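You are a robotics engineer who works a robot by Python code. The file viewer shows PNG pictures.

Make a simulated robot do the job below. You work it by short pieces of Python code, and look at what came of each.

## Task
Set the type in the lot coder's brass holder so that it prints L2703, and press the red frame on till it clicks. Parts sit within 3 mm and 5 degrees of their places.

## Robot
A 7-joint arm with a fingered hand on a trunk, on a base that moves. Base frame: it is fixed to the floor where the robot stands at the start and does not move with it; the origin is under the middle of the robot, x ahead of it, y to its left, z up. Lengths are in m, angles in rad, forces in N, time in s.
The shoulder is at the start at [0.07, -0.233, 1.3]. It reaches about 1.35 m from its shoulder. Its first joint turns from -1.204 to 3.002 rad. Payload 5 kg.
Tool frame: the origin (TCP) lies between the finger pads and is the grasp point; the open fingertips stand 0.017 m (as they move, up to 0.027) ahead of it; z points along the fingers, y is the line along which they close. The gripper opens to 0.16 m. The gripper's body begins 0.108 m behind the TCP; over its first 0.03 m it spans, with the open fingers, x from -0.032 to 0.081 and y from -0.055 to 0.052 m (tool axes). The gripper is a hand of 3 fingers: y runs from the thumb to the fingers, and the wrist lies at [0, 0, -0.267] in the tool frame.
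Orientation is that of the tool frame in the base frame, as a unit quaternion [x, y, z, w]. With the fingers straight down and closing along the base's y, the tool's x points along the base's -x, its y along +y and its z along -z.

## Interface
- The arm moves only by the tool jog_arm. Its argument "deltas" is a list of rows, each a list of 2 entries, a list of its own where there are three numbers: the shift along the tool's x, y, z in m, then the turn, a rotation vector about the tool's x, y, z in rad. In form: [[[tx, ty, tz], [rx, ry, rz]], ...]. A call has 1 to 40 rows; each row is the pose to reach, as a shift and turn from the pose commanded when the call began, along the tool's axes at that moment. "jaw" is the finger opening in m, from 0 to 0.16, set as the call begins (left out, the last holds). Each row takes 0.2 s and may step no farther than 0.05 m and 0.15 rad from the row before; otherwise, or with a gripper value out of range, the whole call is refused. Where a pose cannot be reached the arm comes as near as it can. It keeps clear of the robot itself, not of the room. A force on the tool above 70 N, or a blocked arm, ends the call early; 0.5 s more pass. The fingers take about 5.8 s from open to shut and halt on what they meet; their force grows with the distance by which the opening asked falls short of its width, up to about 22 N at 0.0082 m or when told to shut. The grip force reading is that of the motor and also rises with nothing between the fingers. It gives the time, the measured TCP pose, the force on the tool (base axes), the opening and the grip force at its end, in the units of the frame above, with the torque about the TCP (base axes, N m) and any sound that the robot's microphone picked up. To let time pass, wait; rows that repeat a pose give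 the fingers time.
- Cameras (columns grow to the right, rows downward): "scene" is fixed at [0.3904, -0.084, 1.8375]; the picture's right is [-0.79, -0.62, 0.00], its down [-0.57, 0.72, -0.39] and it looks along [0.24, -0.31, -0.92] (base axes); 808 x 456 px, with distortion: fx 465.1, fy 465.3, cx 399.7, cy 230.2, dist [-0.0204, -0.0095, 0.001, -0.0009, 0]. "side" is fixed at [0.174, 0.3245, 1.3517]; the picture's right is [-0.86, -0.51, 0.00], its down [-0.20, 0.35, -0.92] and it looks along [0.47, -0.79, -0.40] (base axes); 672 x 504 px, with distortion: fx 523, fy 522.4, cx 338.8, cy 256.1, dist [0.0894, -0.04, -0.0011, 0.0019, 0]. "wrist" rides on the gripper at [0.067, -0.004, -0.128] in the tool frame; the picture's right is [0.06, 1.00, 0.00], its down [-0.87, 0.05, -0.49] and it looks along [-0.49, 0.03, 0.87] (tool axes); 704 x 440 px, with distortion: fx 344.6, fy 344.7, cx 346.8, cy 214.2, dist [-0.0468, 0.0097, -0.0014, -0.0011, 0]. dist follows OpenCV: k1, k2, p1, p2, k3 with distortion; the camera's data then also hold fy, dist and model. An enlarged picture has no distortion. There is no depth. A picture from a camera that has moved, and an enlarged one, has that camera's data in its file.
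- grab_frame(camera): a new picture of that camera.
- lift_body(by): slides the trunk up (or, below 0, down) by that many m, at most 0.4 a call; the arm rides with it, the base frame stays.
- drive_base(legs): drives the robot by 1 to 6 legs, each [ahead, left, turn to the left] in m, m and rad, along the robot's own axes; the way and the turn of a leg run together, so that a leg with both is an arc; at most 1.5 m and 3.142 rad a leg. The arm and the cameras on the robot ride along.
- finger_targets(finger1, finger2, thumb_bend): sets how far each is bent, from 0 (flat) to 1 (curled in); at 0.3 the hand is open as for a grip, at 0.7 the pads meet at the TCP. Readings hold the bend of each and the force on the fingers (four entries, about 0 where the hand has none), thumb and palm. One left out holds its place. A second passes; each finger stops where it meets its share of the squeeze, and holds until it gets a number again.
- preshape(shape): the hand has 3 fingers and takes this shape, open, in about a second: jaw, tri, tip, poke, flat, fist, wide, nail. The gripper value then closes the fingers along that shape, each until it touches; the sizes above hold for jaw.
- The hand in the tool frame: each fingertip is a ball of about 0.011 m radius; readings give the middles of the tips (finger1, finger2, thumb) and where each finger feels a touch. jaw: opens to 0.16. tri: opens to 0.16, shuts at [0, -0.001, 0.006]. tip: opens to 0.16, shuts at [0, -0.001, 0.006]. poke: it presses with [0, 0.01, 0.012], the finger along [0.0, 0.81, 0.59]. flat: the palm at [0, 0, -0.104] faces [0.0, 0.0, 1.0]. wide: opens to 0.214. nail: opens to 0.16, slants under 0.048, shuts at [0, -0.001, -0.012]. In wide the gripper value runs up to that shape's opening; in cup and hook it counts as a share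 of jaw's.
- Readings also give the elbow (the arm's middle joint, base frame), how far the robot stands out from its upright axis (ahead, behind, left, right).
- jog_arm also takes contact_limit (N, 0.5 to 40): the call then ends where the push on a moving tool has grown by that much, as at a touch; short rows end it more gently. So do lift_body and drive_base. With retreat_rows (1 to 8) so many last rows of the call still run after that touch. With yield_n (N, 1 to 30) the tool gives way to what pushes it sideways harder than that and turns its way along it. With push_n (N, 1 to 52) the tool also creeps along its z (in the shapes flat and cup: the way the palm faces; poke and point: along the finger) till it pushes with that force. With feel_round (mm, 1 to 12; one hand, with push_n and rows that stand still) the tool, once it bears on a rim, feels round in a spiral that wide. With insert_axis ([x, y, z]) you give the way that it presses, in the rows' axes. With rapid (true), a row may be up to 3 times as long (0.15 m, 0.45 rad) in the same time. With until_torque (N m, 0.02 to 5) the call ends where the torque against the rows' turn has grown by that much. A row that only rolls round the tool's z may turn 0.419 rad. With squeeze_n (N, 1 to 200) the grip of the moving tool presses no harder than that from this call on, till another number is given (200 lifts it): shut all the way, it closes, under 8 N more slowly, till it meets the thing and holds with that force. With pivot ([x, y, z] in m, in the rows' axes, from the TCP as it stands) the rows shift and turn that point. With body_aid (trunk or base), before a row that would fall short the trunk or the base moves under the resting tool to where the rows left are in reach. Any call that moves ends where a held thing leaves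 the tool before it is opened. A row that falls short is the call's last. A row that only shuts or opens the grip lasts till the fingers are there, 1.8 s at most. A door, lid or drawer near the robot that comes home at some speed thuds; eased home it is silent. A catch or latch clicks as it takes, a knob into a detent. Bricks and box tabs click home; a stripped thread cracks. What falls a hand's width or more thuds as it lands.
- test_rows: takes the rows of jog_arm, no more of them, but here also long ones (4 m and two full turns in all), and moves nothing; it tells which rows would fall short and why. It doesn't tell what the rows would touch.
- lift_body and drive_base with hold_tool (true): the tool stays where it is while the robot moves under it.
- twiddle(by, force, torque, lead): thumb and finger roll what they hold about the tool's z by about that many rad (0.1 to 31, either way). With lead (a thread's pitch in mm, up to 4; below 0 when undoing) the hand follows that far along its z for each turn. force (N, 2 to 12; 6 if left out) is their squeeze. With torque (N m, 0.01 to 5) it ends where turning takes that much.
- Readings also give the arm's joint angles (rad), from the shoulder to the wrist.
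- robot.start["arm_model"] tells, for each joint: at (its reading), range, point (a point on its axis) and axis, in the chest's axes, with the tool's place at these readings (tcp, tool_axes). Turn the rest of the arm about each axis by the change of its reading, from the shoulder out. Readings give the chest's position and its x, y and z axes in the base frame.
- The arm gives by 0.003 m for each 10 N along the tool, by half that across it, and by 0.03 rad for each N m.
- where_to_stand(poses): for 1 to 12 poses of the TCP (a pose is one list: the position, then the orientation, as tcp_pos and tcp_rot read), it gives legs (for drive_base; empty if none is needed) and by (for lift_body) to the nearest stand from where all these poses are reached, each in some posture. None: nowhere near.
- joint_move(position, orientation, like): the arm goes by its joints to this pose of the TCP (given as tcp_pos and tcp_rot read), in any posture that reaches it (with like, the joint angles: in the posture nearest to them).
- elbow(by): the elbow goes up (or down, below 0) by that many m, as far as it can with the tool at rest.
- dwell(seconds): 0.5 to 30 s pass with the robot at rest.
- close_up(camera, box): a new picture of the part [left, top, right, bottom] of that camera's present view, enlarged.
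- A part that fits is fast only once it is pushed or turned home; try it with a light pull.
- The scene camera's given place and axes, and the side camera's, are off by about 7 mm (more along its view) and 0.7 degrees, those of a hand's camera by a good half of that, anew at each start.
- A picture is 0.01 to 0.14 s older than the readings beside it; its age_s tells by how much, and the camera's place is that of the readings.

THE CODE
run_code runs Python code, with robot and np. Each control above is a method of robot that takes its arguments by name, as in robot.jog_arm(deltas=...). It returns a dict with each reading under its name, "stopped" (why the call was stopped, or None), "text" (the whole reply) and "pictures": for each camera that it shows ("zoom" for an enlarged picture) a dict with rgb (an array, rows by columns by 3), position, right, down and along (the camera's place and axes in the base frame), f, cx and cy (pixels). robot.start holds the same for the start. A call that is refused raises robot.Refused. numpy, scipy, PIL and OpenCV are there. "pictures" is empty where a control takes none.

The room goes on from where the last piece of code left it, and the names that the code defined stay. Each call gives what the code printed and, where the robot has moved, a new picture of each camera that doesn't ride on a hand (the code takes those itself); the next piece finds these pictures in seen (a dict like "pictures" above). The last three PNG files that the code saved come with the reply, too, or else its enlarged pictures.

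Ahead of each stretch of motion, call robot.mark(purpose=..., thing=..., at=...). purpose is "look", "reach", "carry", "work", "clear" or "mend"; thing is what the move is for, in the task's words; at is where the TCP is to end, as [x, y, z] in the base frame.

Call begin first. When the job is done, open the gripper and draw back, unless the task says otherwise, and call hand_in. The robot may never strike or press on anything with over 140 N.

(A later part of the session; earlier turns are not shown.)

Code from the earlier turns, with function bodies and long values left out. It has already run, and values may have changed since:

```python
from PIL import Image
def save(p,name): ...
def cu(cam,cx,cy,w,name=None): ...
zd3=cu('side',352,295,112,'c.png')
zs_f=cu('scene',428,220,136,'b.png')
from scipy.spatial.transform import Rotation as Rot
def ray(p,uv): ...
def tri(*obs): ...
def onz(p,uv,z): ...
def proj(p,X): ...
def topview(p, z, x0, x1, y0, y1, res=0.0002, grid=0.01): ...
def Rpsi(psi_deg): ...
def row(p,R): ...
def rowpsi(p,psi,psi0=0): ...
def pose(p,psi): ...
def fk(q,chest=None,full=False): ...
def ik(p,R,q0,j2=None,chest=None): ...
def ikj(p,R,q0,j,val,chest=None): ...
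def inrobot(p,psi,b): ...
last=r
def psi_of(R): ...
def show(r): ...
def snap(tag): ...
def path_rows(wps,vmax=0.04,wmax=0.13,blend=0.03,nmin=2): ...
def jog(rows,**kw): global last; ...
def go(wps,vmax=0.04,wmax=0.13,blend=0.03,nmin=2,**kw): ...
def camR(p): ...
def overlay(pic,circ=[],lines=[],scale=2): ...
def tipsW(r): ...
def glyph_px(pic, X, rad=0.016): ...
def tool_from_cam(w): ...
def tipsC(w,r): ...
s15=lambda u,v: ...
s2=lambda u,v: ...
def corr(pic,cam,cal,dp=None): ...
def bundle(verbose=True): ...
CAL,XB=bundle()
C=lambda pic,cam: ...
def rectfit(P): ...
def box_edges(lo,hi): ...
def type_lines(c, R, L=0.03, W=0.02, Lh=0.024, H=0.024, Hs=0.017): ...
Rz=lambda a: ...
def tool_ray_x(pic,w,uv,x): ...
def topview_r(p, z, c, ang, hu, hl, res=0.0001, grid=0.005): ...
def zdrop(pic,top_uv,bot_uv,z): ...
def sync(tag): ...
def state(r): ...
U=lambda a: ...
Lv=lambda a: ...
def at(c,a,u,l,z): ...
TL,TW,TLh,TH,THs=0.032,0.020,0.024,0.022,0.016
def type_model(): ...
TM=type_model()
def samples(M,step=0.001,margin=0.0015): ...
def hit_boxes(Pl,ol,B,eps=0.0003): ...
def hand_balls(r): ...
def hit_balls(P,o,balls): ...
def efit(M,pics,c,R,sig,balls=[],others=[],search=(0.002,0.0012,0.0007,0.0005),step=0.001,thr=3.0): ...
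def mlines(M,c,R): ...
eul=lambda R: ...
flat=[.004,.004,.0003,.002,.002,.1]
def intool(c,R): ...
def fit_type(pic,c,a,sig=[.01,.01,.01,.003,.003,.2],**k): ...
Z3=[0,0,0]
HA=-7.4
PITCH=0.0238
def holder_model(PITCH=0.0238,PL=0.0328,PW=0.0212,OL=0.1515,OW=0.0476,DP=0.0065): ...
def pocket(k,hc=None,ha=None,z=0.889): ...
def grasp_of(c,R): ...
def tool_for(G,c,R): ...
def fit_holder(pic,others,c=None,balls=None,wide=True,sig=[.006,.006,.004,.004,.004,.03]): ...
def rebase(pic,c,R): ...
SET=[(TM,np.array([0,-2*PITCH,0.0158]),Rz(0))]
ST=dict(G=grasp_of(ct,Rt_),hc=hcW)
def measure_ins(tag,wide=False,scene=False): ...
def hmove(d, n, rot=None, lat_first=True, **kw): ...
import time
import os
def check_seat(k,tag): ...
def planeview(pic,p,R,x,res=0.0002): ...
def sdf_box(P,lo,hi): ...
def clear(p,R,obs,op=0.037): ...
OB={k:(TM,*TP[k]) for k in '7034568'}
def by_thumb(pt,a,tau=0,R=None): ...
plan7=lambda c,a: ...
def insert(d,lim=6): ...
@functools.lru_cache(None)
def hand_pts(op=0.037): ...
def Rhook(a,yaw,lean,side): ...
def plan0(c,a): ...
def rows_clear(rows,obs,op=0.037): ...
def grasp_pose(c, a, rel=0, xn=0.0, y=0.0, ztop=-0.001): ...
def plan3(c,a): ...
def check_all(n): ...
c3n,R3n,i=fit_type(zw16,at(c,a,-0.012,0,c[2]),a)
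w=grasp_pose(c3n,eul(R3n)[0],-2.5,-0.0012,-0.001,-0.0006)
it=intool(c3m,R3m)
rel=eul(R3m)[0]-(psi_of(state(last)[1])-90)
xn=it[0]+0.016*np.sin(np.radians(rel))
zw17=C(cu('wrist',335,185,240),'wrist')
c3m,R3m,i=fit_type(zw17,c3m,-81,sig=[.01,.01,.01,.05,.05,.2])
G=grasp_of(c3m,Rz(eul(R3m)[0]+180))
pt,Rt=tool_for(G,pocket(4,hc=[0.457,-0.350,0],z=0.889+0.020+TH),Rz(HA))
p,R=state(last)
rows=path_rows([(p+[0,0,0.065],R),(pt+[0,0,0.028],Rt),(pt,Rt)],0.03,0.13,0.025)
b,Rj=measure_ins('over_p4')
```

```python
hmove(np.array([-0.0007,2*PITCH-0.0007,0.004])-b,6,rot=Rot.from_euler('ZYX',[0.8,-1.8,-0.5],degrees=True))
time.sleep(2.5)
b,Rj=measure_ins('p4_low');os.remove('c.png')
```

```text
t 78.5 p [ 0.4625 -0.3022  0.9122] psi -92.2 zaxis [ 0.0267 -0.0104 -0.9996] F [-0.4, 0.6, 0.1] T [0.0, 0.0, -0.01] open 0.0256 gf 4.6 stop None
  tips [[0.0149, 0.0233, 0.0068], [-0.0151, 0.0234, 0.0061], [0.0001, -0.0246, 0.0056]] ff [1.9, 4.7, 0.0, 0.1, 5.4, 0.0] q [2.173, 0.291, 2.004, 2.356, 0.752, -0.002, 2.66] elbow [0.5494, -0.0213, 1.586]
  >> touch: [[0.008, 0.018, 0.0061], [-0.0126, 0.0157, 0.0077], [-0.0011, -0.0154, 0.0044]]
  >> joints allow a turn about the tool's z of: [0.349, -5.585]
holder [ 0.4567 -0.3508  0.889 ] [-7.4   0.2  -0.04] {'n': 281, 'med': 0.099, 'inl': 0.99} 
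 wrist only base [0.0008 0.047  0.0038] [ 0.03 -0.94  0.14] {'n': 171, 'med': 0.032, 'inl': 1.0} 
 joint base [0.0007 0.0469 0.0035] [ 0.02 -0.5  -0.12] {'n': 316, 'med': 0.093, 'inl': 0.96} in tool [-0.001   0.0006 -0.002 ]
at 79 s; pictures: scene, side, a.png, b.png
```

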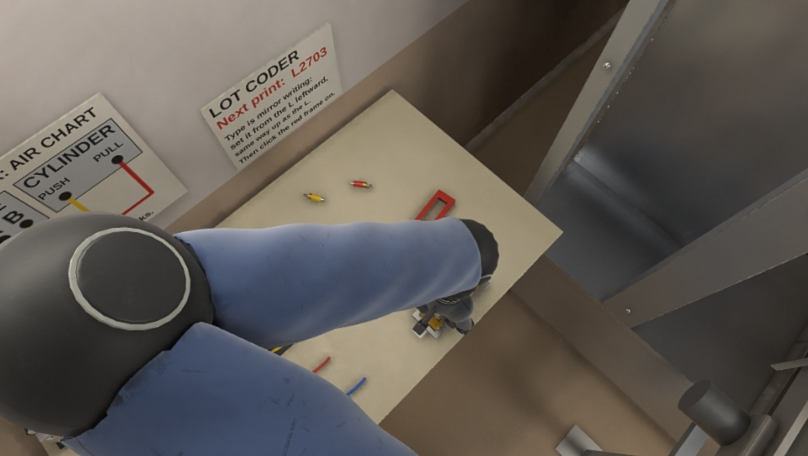

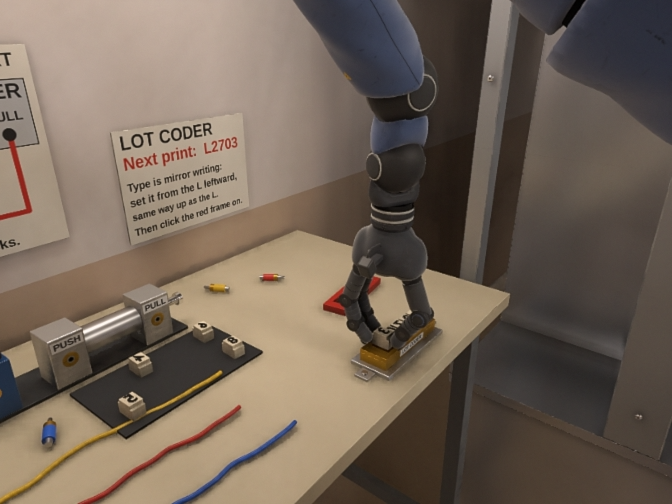

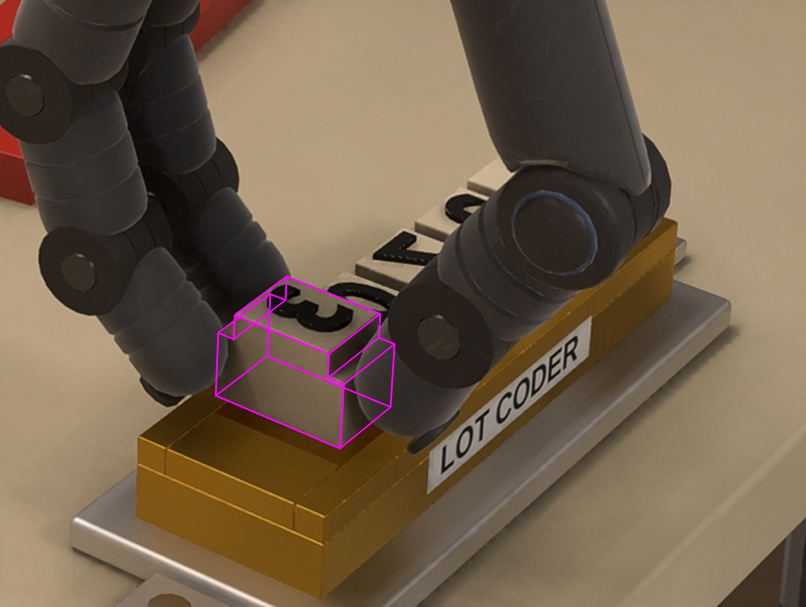

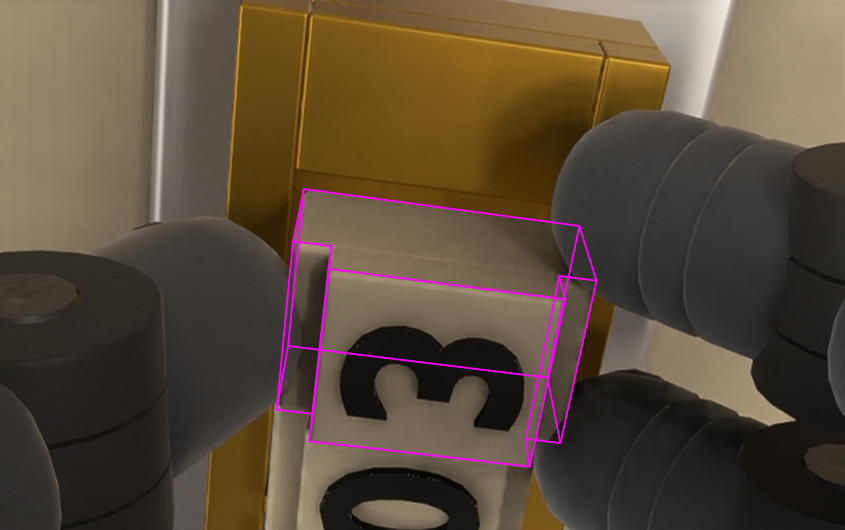

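```python
hmove(np.array([-0.0002,2*PITCH,0.001])-b,3)
time.sleep(2.0)
b,Rj=measure_ins('p4_low2')
e=np.array([0,2*PITCH,0])-b
if abs(e[0])<0.0006 and abs(e[1])<0.0007:
    hmove([e[0]*0.7-0.0002,e[1]*0.7,e[2]-0.003],4,contact_limit=8)
    time.sleep(1.5)
    b,Rj=measure_ins('p4_in')
os.remove('c.png')
```

```text
t 79.3 p [ 0.4609 -0.3022  0.9102] psi -92.2 zaxis [ 0.0267 -0.0104 -0.9996] F [0.7, -0.5, 0.7] T [0.0, -0.06, 0.0] open 0.0256 gf 4.7 stop None
  tips [[0.0149, 0.0233, 0.0068], [-0.0151, 0.0234, 0.0061], [0.0001, -0.0246, 0.0056]] ff [1.9, 5.5, 0.0, 0.1, 5.3, 0.0] q [2.169, 0.295, 2.007, 2.36, 0.752, -0.009, 2.658] elbow [0.5483, -0.0237, 1.587]
  >> touch: [[0.0077, 0.0183, 0.006], [-0.0132, 0.0161, 0.0076], [-0.0014, -0.0151, 0.0053]]
  >> joints allow a turn about the tool's z of: [0.349, -5.585]
holder [ 0.4563 -0.3496  0.8887] [-7.5   0.17  0.06] {'n': 230, 'med': 0.01, 'inl': 1.0} 
 wrist only base [-0.0012  0.0481  0.0016] [ 0.09 -0.91 -0.06] {'n': 172, 'med': 0.034, 'inl': 0.99} 
 joint base [-0.0012  0.0477  0.0004] [-0.01 -0.36 -0.13] {'n': 314, 'med': 0.138, 'inl': 0.97} in tool [-0.0013  0.0006 -0.0012]
at 79 s; pictures: scene, side, a.png, b.png
```

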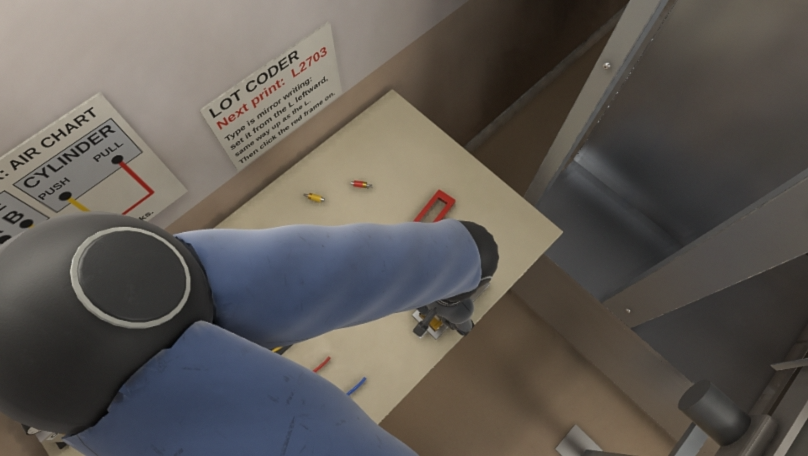

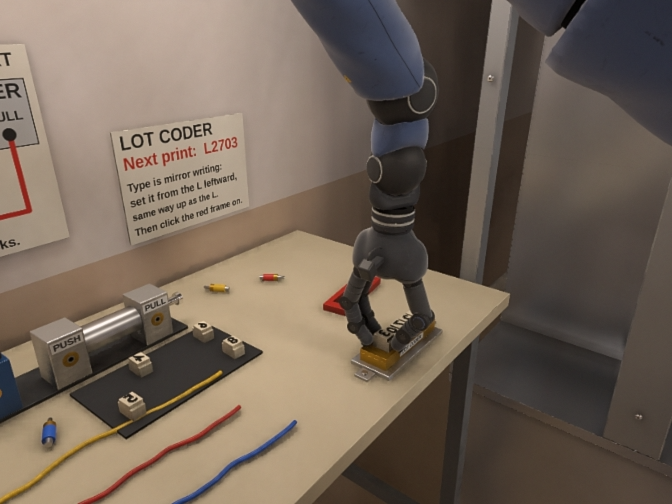

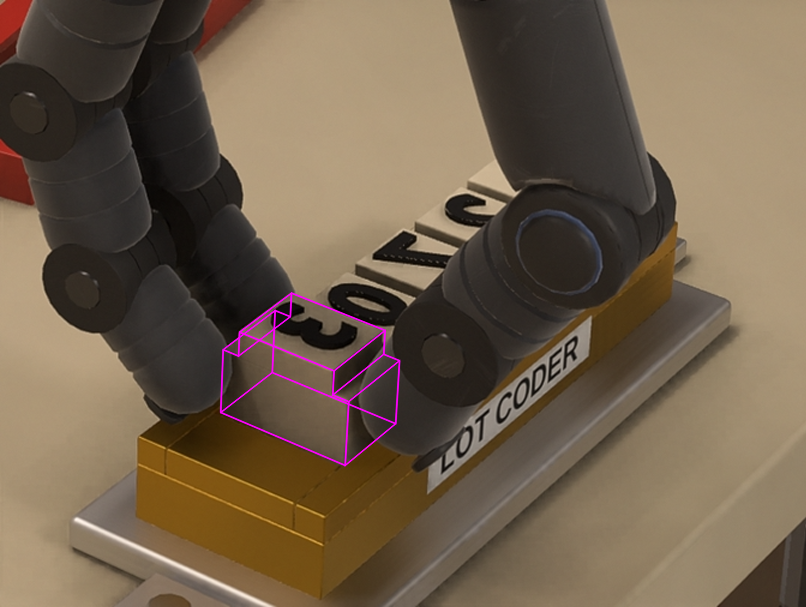

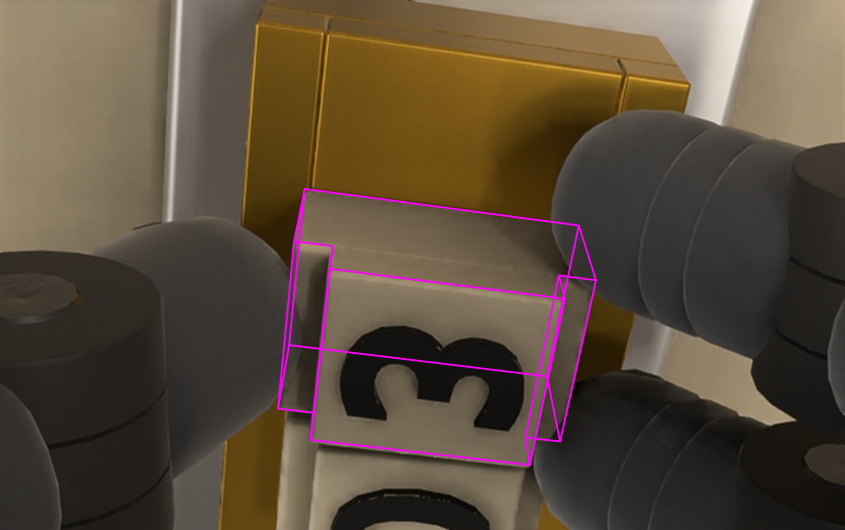

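```python
insert([0.0008,-0.0001,-0.004],lim=8)
time.sleep(1.5)
b,Rj=measure_ins('p4_in');os.remove('c.png')
```

```text
t 80.8 p [ 0.4619 -0.3027  0.9068] psi -92.2 zaxis [ 0.0295 -0.0133 -0.9995] F [1.0, -0.2, 4.3] T [-0.02, -0.08, 0.01] open 0.0254 gf 7.4 stop None
  tips [[0.0147, 0.0225, 0.0063], [-0.0151, 0.0234, 0.0061], [0.0001, -0.0246, 0.0056]] ff [2.5, 8.9, 0.0, 0.0, 6.6, 0.0] q [2.164, 0.297, 2.011, 2.356, 0.752, -0.014, 2.66] elbow [0.5522, -0.0226, 1.5845]
  >> touch: [[0.008, 0.0181, 0.0058], [-0.012, 0.0174, 0.0117], [-0.0014, -0.0149, 0.0046]]
  >> joints allow a turn about the tool's z of: [0.349, -5.585]
holder [ 0.4567 -0.3508  0.8884] [-7.42  0.18  0.1 ] {'n': 248, 'med': 0.095, 'inl': 0.93} 
 wrist only base [-0.0002  0.0471 -0.0015] [ 0.06 -1.42 -1.45] {'n': 169, 'med': 0.059, 'inl': 1.0} 
 joint base [-0.0001  0.0472 -0.0018] [-0.29 -1.34 -0.97] {'n': 242, 'med': 0.118, 'inl': 0.95} in tool [-0.0012  0.0003 -0.002 ]
at 81 s; pictures: scene, side, a.png, b.png
```

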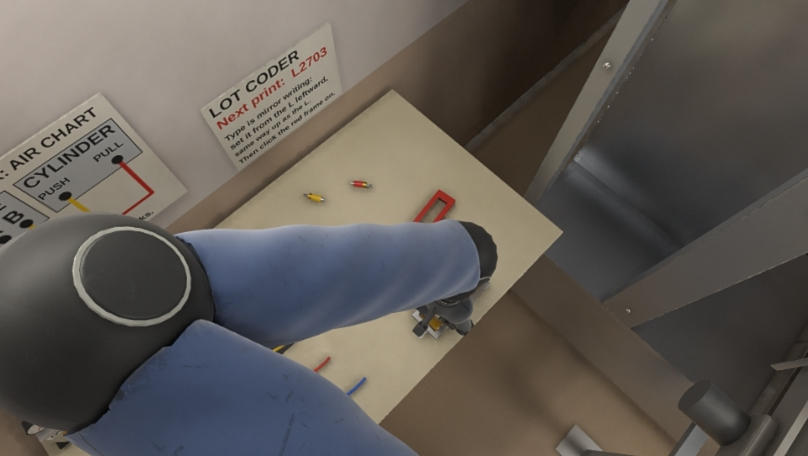

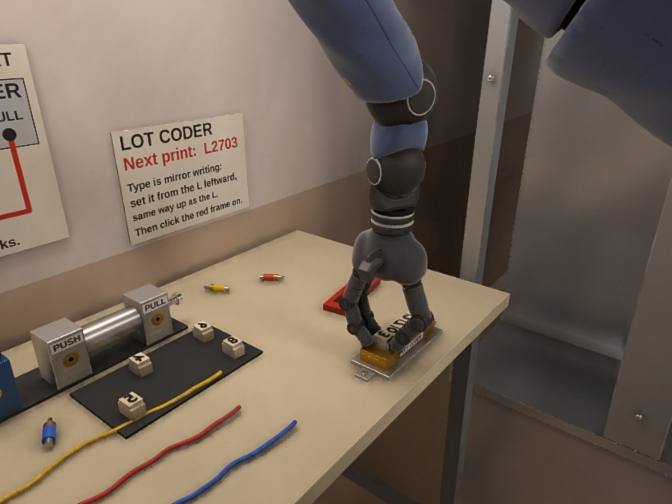

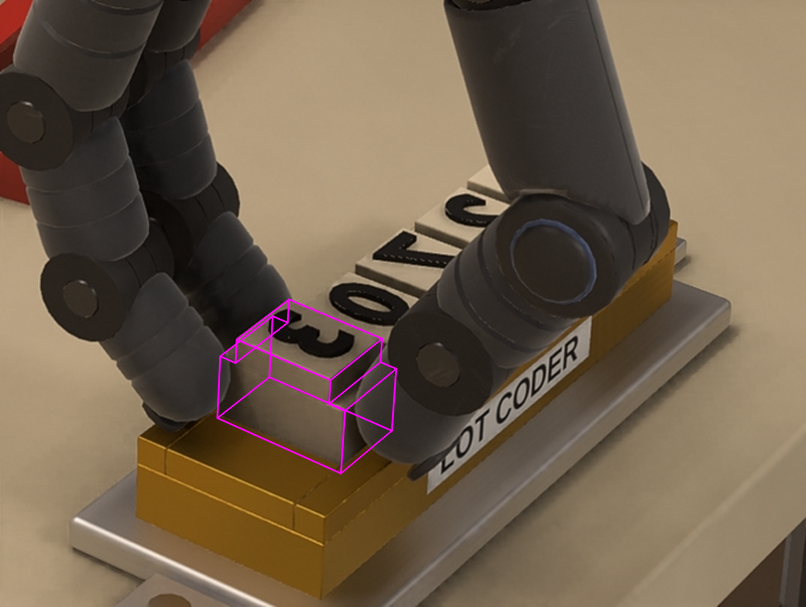

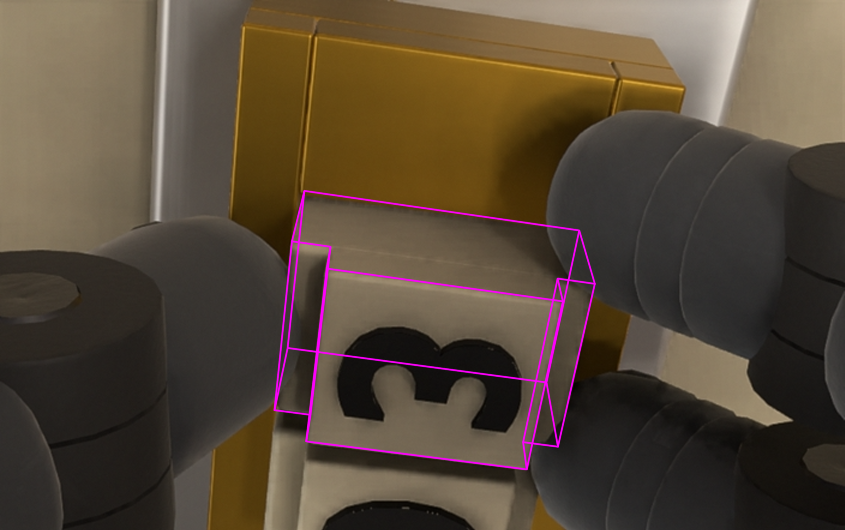

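```python
robot.mark(purpose='clear',thing='type 3',at=list(map(float,state(last)[0]+[0,0,0.04])))
jog([[Z3,Z3]],jaw=0.040)
time.sleep(1.0)
check_seat(4,'p4_rel')
FC=np.mean([XB['f'+k] for k in 'abcd'],0);d=XB['fc']-XB['fb']+XB['fd']-XB['fa'];FA=np.degrees(np.arctan2(-d[0],d[1]));print(FC,FA)
zs_f2=C(cu('scene',428,220,136),'scene')
im=np.vstack([topview_r(C(zs_f,'scene'),FC[2],FC,FA,0.032,0.082,res=0.000125),topview_r(C(zd3,'side'),FC[2],FC,FA,0.04,0.082,res=0.000125)])
Image.fromarray(im).save('c.png')
```

```text
t 82.1 p [ 0.463  -0.3043  0.9062] psi -92.2 zaxis [ 0.0267 -0.0104 -0.9996] F [0.4, -1.0, 0.2] T [0.0, 0.0, 0.05] open 0.0407 gf 0.0 stop None
  tips [[0.0147, 0.0314, 0.0058], [-0.015, 0.031, 0.0055], [-0.0004, -0.0322, 0.0046]] ff [0.0, 0.0, 0.0, 0.0, 0.0, 0.0] q [2.162, 0.298, 2.012, 2.354, 0.752, -0.014, 2.66] elbow [0.5505, -0.0223, 1.5824]
  >> mean force: [0.27, 0.04, 1.94]
  >> joints allow a turn about the tool's z of: [0.349, -5.585]
offset from seat [-0.0004 -0.0002 -0.0001] [-0.37  0.2  -0.72] {'n': 330, 'med': 0.083, 'inl': 0.95}
[ 0.6079 -0.4684  0.873 ] 1.5618775891795706
at 82 s; pictures: scene, side, a.png, b.png, c.png
```

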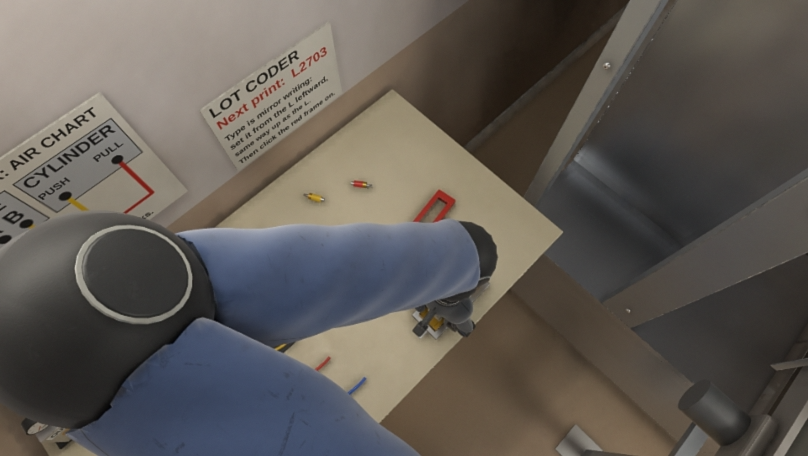

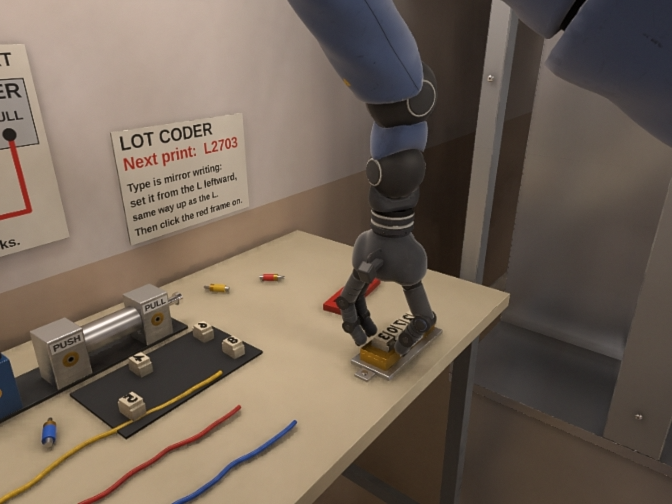

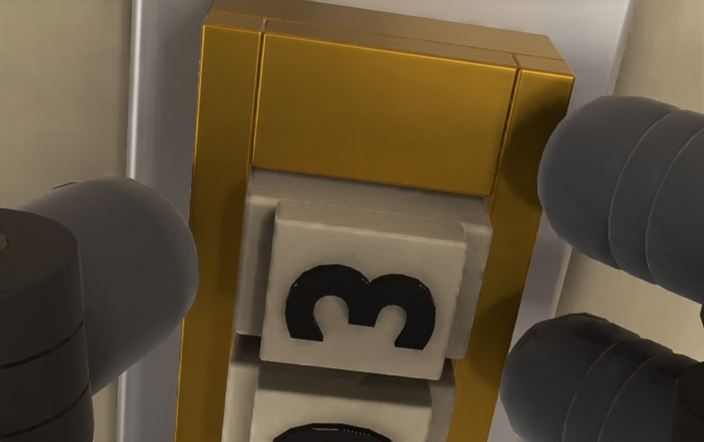

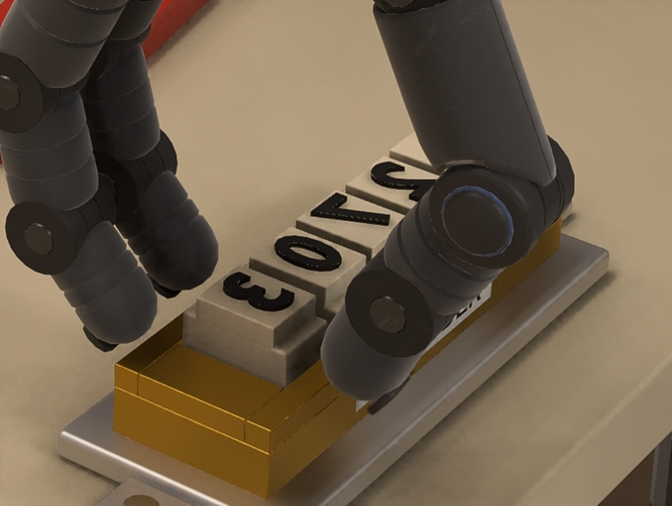

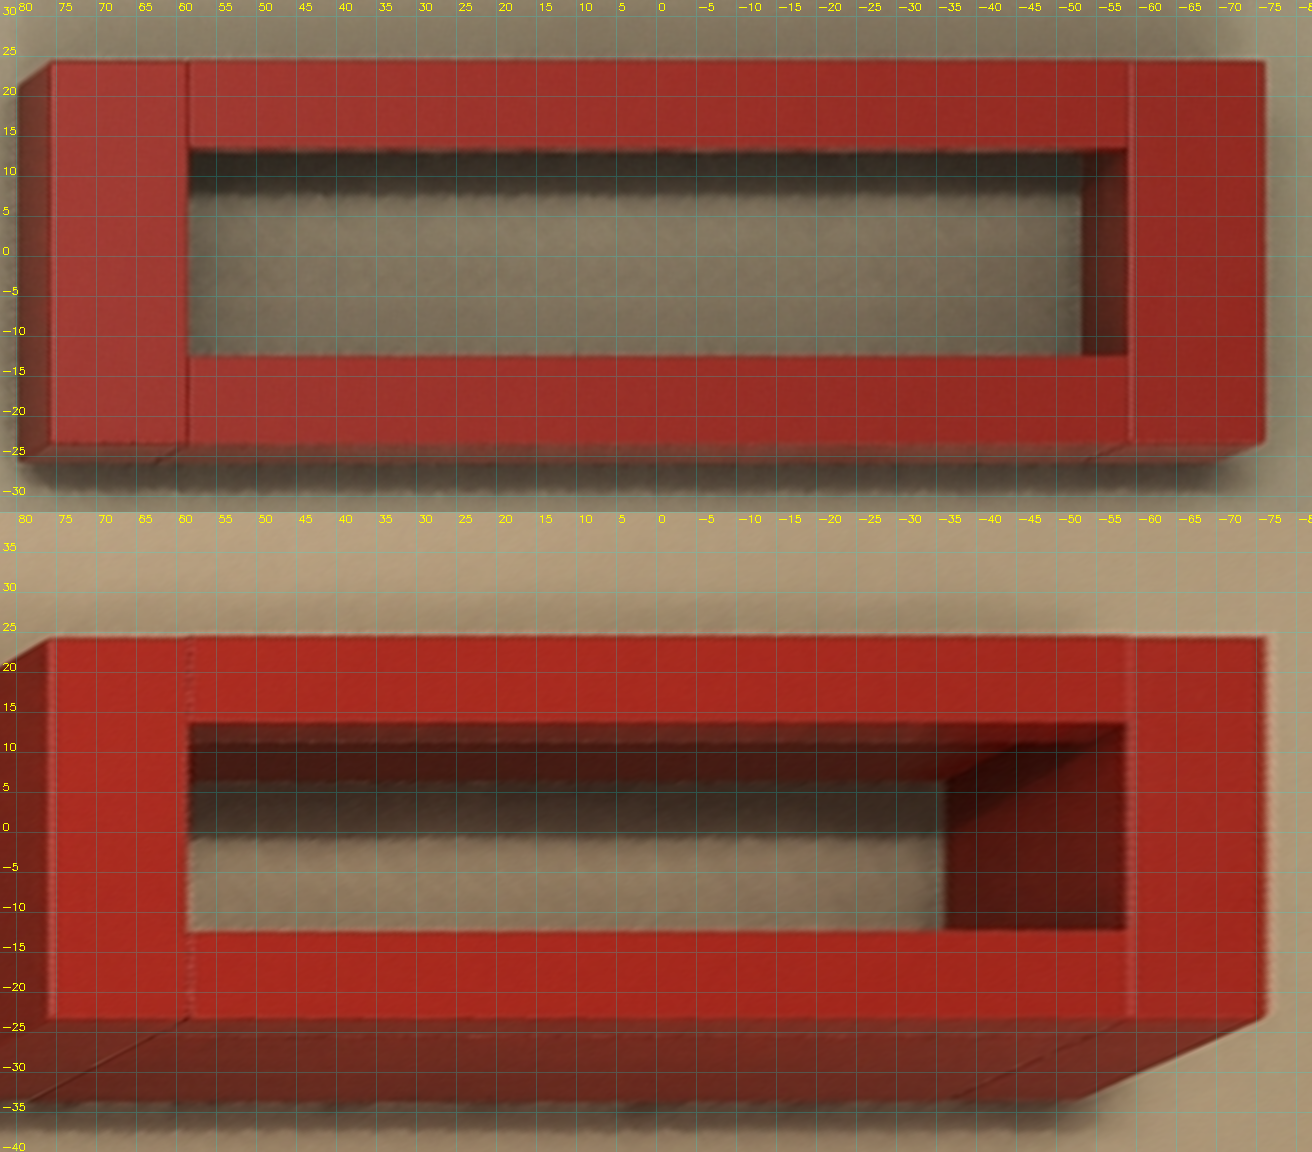

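```python
SET.append((TM,np.array([0,2*PITCH,0.016]),Rz(0)))
FL,FW,FH,WL,WW=0.1518,0.0478,0.0135,0.1175,0.026
def frame_model():
    rect=lambda u0,u1,l0,l1,z:[((u0,l0,z),(u1,l0,z)),((u1,l0,z),(u1,l1,z)),((u1,l1,z),(u0,l1,z)),((u0,l1,z),(u0,l0,z))]
    E=[(tuple(a),tuple(b)) for a,b in box_edges(np.array([-FW/2,-FL/2,-FH]),np.array([FW/2,FL/2,0]))]+rect(-WW/2,WW/2,-WL/2,WL/2,0)
    E+=[((-WW/2,s*WL/2,-FH),(WW/2,s*WL/2,-FH)) for s in (1,-1)]
    B=[((-FW/2,-FL/2,-FH),(-WW/2,FL/2,0)),((WW/2,-FL/2,-FH),(FW/2,FL/2,0)),((-FW/2,WL/2,-FH),(FW/2,FL/2,0)),((-FW/2,-FL/2,-FH),(FW/2,-WL/2,0))]
    return dict(E=np.array(E),B=np.array(B))
FM=frame_model()
fc,fR,i=efit(FM,[C(zs_f,'scene'),C(zd3,'side')],FC,Rz(FA),[.003,.003,.003,.002,.002,.03]);print(fc,eul(fR),i)
fc2,fR2,i=efit(FM,[zs_f2],fc,fR,flat);print('now',fc2,eul(fR2),i)
p,R=state(last)
Rf=Rot.from_rotvec(np.radians(-1.2)*Lv(FA))*Rpsi(FA-90)
print('tip heights',Rf.apply([[0,0.04,0.006],[0,-0.04,0.005]])[:,2])
ph=fc+[0,0,0.035]
rows=path_rows([(p+[0,0,0.055],R),(ph+[0,0,0.035],Rf),(ph,Rf)],0.03,0.13,0.025);t=robot.test_rows(deltas=rows)['text'];print(len(rows),t)
assert t.startswith('every')
robot.mark(purpose='reach',thing='red frame',at=list(map(float,fc+[0,0,0.005])))
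jog(rows,jaw=0.062)
time.sleep(2.0)
w19=sync('hoverF');zw19=C(cu('wrist',340,170,540),'wrist')
def fit_frame(pic,c,R,sig=[.006,.006,.006,.004,.004,.05],others=[]):
    best=None
    for du in (-0.003,0,0.003):
        for dl in (-0.003,0,0.003):
            cc,RR,i=efit(FM,[pic],c+[du,dl,0],R,sig,hand_balls(last),others);sc=i['n']*i['inl']
            if best is None or sc>best[0]: best=(sc,cc,RR,i)
    return best[1:]
fw,fRw,i=fit_frame(zw19,fc,fR);print(fw,eul(fRw),i,intool(fw,fRw))
Image.fromarray(overlay(zw19,lines=mlines(FM,fw,fRw),scale=1.3)).save('a.png')
zd20=cu('side',375,320,150,'b.png')
```

```text
[ 0.6084 -0.4686  0.8731] [ 1.58 -0.04  0.01] {'n': 1823, 'med': 0.082, 'inl': 0.96}
now [ 0.6084 -0.4686  0.8731] [ 1.61 -0.06  0.  ] {'n': 474, 'med': 0.095, 'inl': 0.94}
tip heights [-0.0052 -0.0058]
12 every row is in reach
fingertips at the last pose, as now bent (base frame): [[0.641, -0.452, 0.903], [0.641, -0.482, 0.903], [0.577, -0.469, 0.902]]
t 85.0 p [ 0.609  -0.4679  0.9071] psi -88.4 zaxis [ 0.0184 -0.0012 -0.9998] F [0.2, -0.3, -0.1] T [-0.01, 0.02, -0.03] open 0.0616 gf 0.0 stop None
  tips [[0.0147, 0.0424, 0.006], [-0.0143, 0.0421, 0.0064], [-0.0001, -0.0433, 0.005]] ff [0.0, 0.0, 0.0, 0.0, 0.2, 0.0] q [2.155, 0.503, 1.977, 1.854, 0.773, 0.286, 2.747] elbow [0.5586, -0.1356, 1.5493]
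  >> joints allow a turn about the tool's z of: [0.349, -5.934]
[ 0.6071 -0.4672  0.8732] [ 1.49 -0.05  0.17] {'n': 660, 'med': 0.098, 'inl': 0.99} [ 0.     -0.0034  0.0342]
at 85 s; pictures: scene, side, a.png, b.png
```

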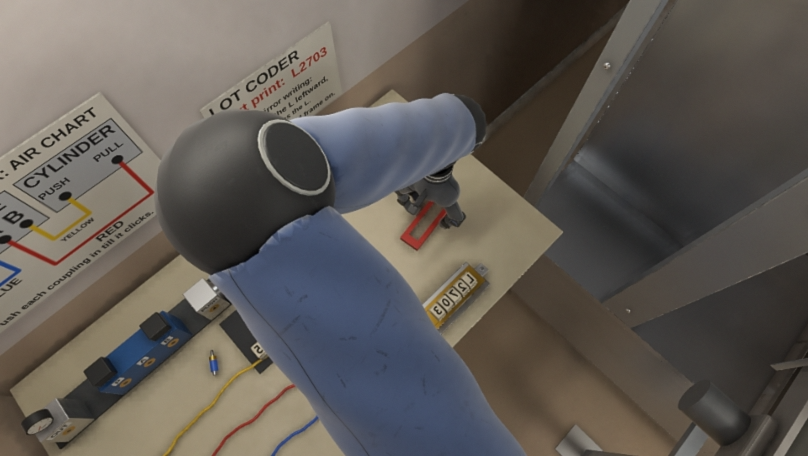

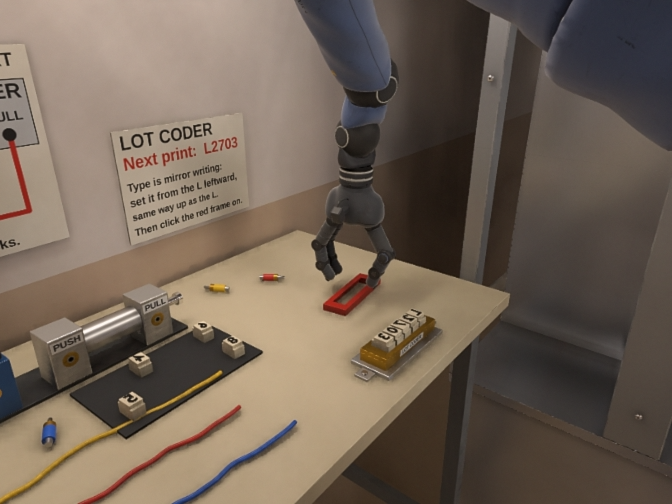

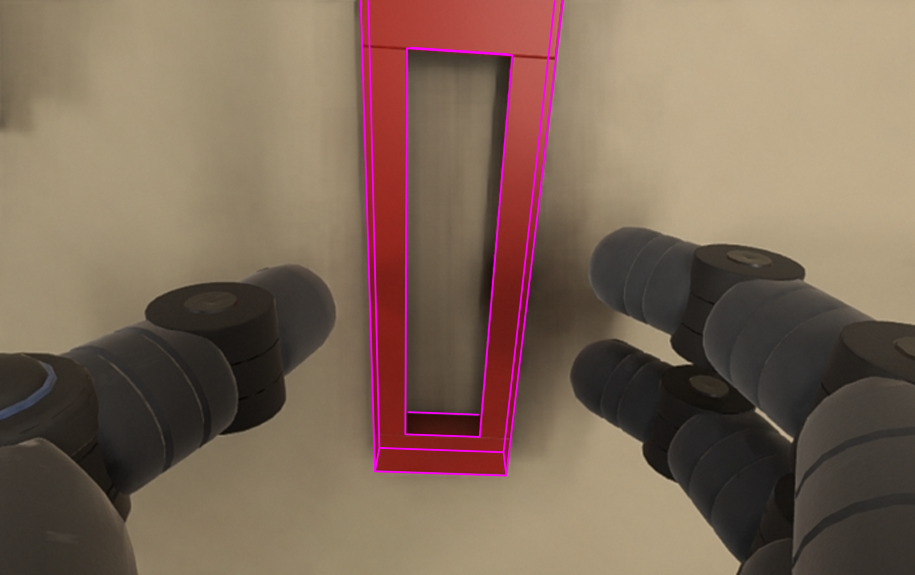

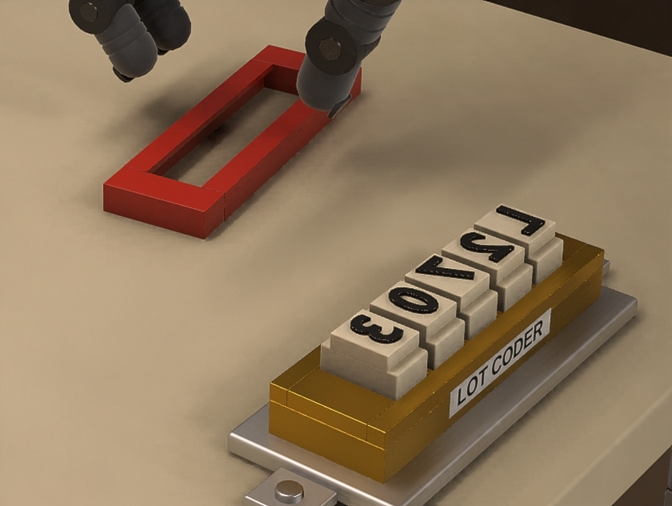

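```python
pg=fw+[0,0,0.0045]-U(FA)*0.0004
go([(pg+[0,0,0.012],Rf),(pg,Rf)],vmax=0.005,blend=0.005,contact_limit=3)
time.sleep(1.0)
w20=sync('atF');zw20=C(cu('wrist',340,190,600),'wrist')
f2,fR2,i=fit_frame(zw20,fw,fRw);it=intool(f2,fR2);print(f2,eul(fR2),i,it)
if it[2]<0.0056:
    jog([[Z3,Z3]],jaw=0.0,squeeze_n=14)
    time.sleep(1.0)
    w21=sync('gripF');zw20=C(cu('wrist',340,190,600),'wrist')
    f2,fR2,i=fit_frame(zw20,f2,fR2,sig=[.006,.006,.006,.03,.03,.05]);it=intool(f2,fR2);print(f2,eul(fR2),i,it)
Image.fromarray(overlay(zw20,lines=mlines(FM,f2,fR2),scale=1.3)).save('a.png')
zd21=cu('side',352,285,112,'b.png')
```

```text
rows 9
t 87.0 p [ 0.6056 -0.469   0.8807] psi -88.4 zaxis [ 0.0184 -0.0012 -0.9998] F [-0.1, 0.0, -0.3] T [-0.02, -0.01, -0.01] open 0.0616 gf 0.0 stop None
  tips [[0.0147, 0.0424, 0.006], [-0.0143, 0.0421, 0.0064], [-0.0001, -0.0433, 0.005]] ff [0.0, 0.1, 0.0, 0.0, 0.1, 0.0] q [2.121, 0.524, 2.012, 1.852, 0.759, 0.25, 2.744] elbow [0.5661, -0.1414, 1.5298]
  >> joints allow a turn about the tool's z of: [0.349, -5.934]
[ 0.6077 -0.4678  0.8743] [ 1.57 -0.1   0.28] {'n': 657, 'med': 0.094, 'inl': 0.94} [-0.0008  0.0017  0.0059]
at 87 s; pictures: scene, side, a.png, b.png
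```

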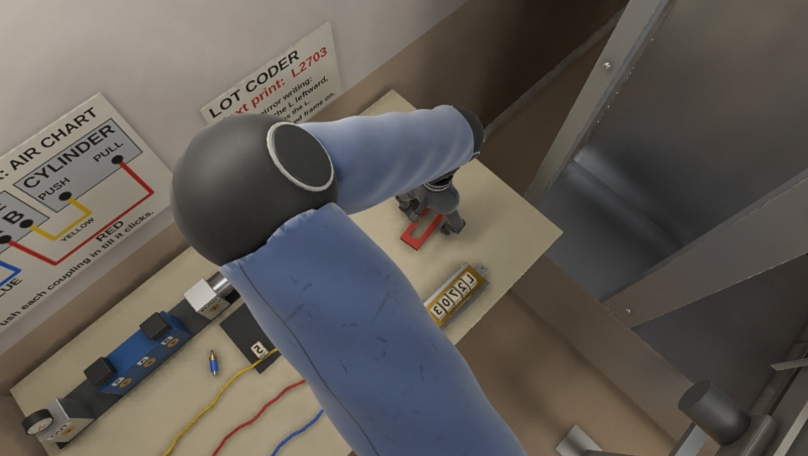

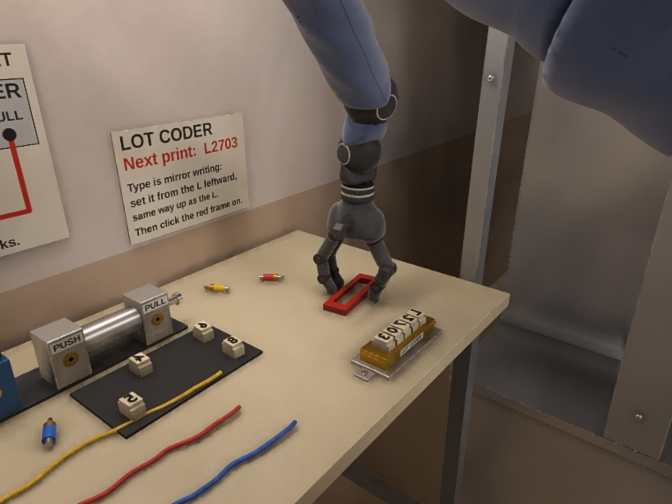

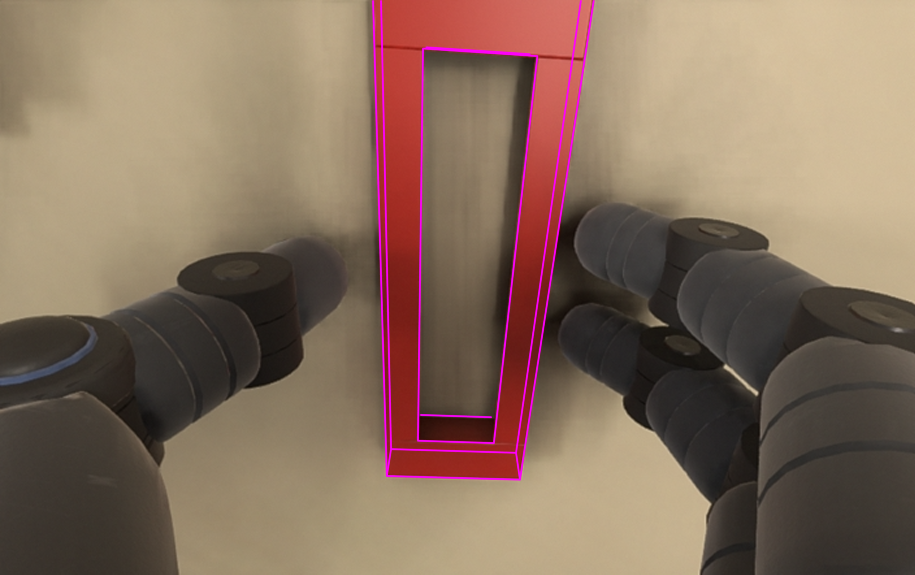

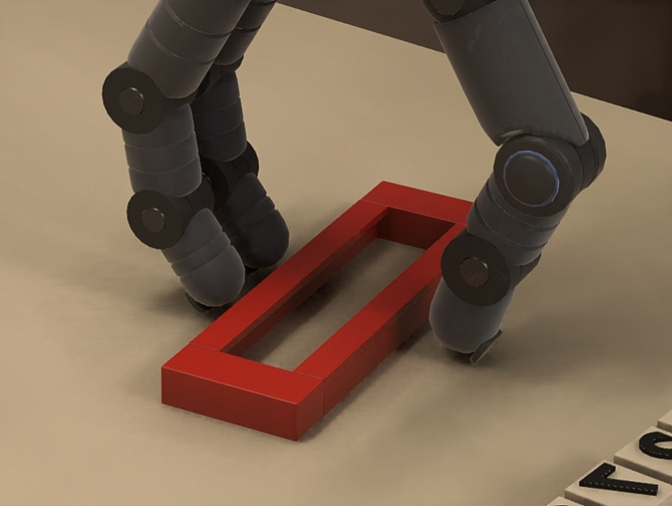

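```python
jog([[[-0.0004,0.0006,0.001],Z3],[[-0.0006,0.001,0.0018],Z3]],contact_limit=3)
jog([[Z3,Z3]],jaw=0.0,squeeze_n=14)
time.sleep(1.0)
w21=sync('gripF');zw20=C(cu('wrist',340,190,600),'wrist')
f2,fR2,i=fit_frame(zw20,f2,fR2,sig=[.006,.006,.006,.03,.03,.05]);it=intool(f2,fR2);print(f2,eul(fR2),i,it)
Image.fromarray(overlay(zw20,lines=mlines(FM,f2,fR2),scale=1.3)).save('a.png')
zd21=cu('side',352,285,112,'b.png')
```

```text
t 88.1 p [ 0.6068 -0.4685  0.879 ] psi -88.4 zaxis [ 0.0184 -0.0012 -0.9998] F [-0.8, -0.6, -0.1] T [0.01, 0.0, 0.02] open 0.062 gf 0.0 stop stopped in row 2: the force on the tool changed by as much as was asked; the commanded pose now lies on the row's line, as far along as the tool got
  tips [[0.0147, 0.0424, 0.006], [-0.0143, 0.0421, 0.0064], [-0.0001, -0.0433, 0.005]] ff [0.0, 0.1, 0.0, 0.0, 0.1, 0.0] q [2.121, 0.525, 2.014, 1.85, 0.757, 0.25, 2.744] elbow [0.5661, -0.1414, 1.5298]
  >> joints allow a turn about the tool's z of: [0.349, -5.934]
  >> stopped in row 2: the force on the tool changed by as much as was asked; the commanded pose now lies on the row's line, as far along as the tool got
t 89.7 p [ 0.6057 -0.4671  0.8791] psi -88.4 zaxis [ 0.0184 -0.0012 -0.9998] F [0.1, 0.3, 0.4] T [0.03, 0.0, 0.03] open 0.044 gf 13.9 stop None
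  tips [[0.0152, 0.0331, 0.006], [-0.0152, 0.0331, 0.0059], [0.0005, -0.0329, 0.0048]] ff [6.3, 5.8, 0.1, 0.0, 12.4, 0.0] q [2.119, 0.524, 2.014, 1.852, 0.757, 0.248, 2.744] elbow [0.566, -0.1436, 1.529]
  >> mean force: [-0.21, -0.39, 0.72]
  >> touch: [[0.0155, 0.0237, 0.0061], [-0.0153, 0.0246, 0.0063], [0.0, -0.0233, 0.0045]]
  >> joints allow a turn about the tool's z of: [0.349, -5.934]
[ 0.6071 -0.468   0.8738] [ 1.83 -0.65  0.43] {'n': 587, 'med': 0.129, 'inl': 0.96} [-0.001  -0.0002  0.0047]
at 90 s; pictures: scene, side, a.png, b.png
```

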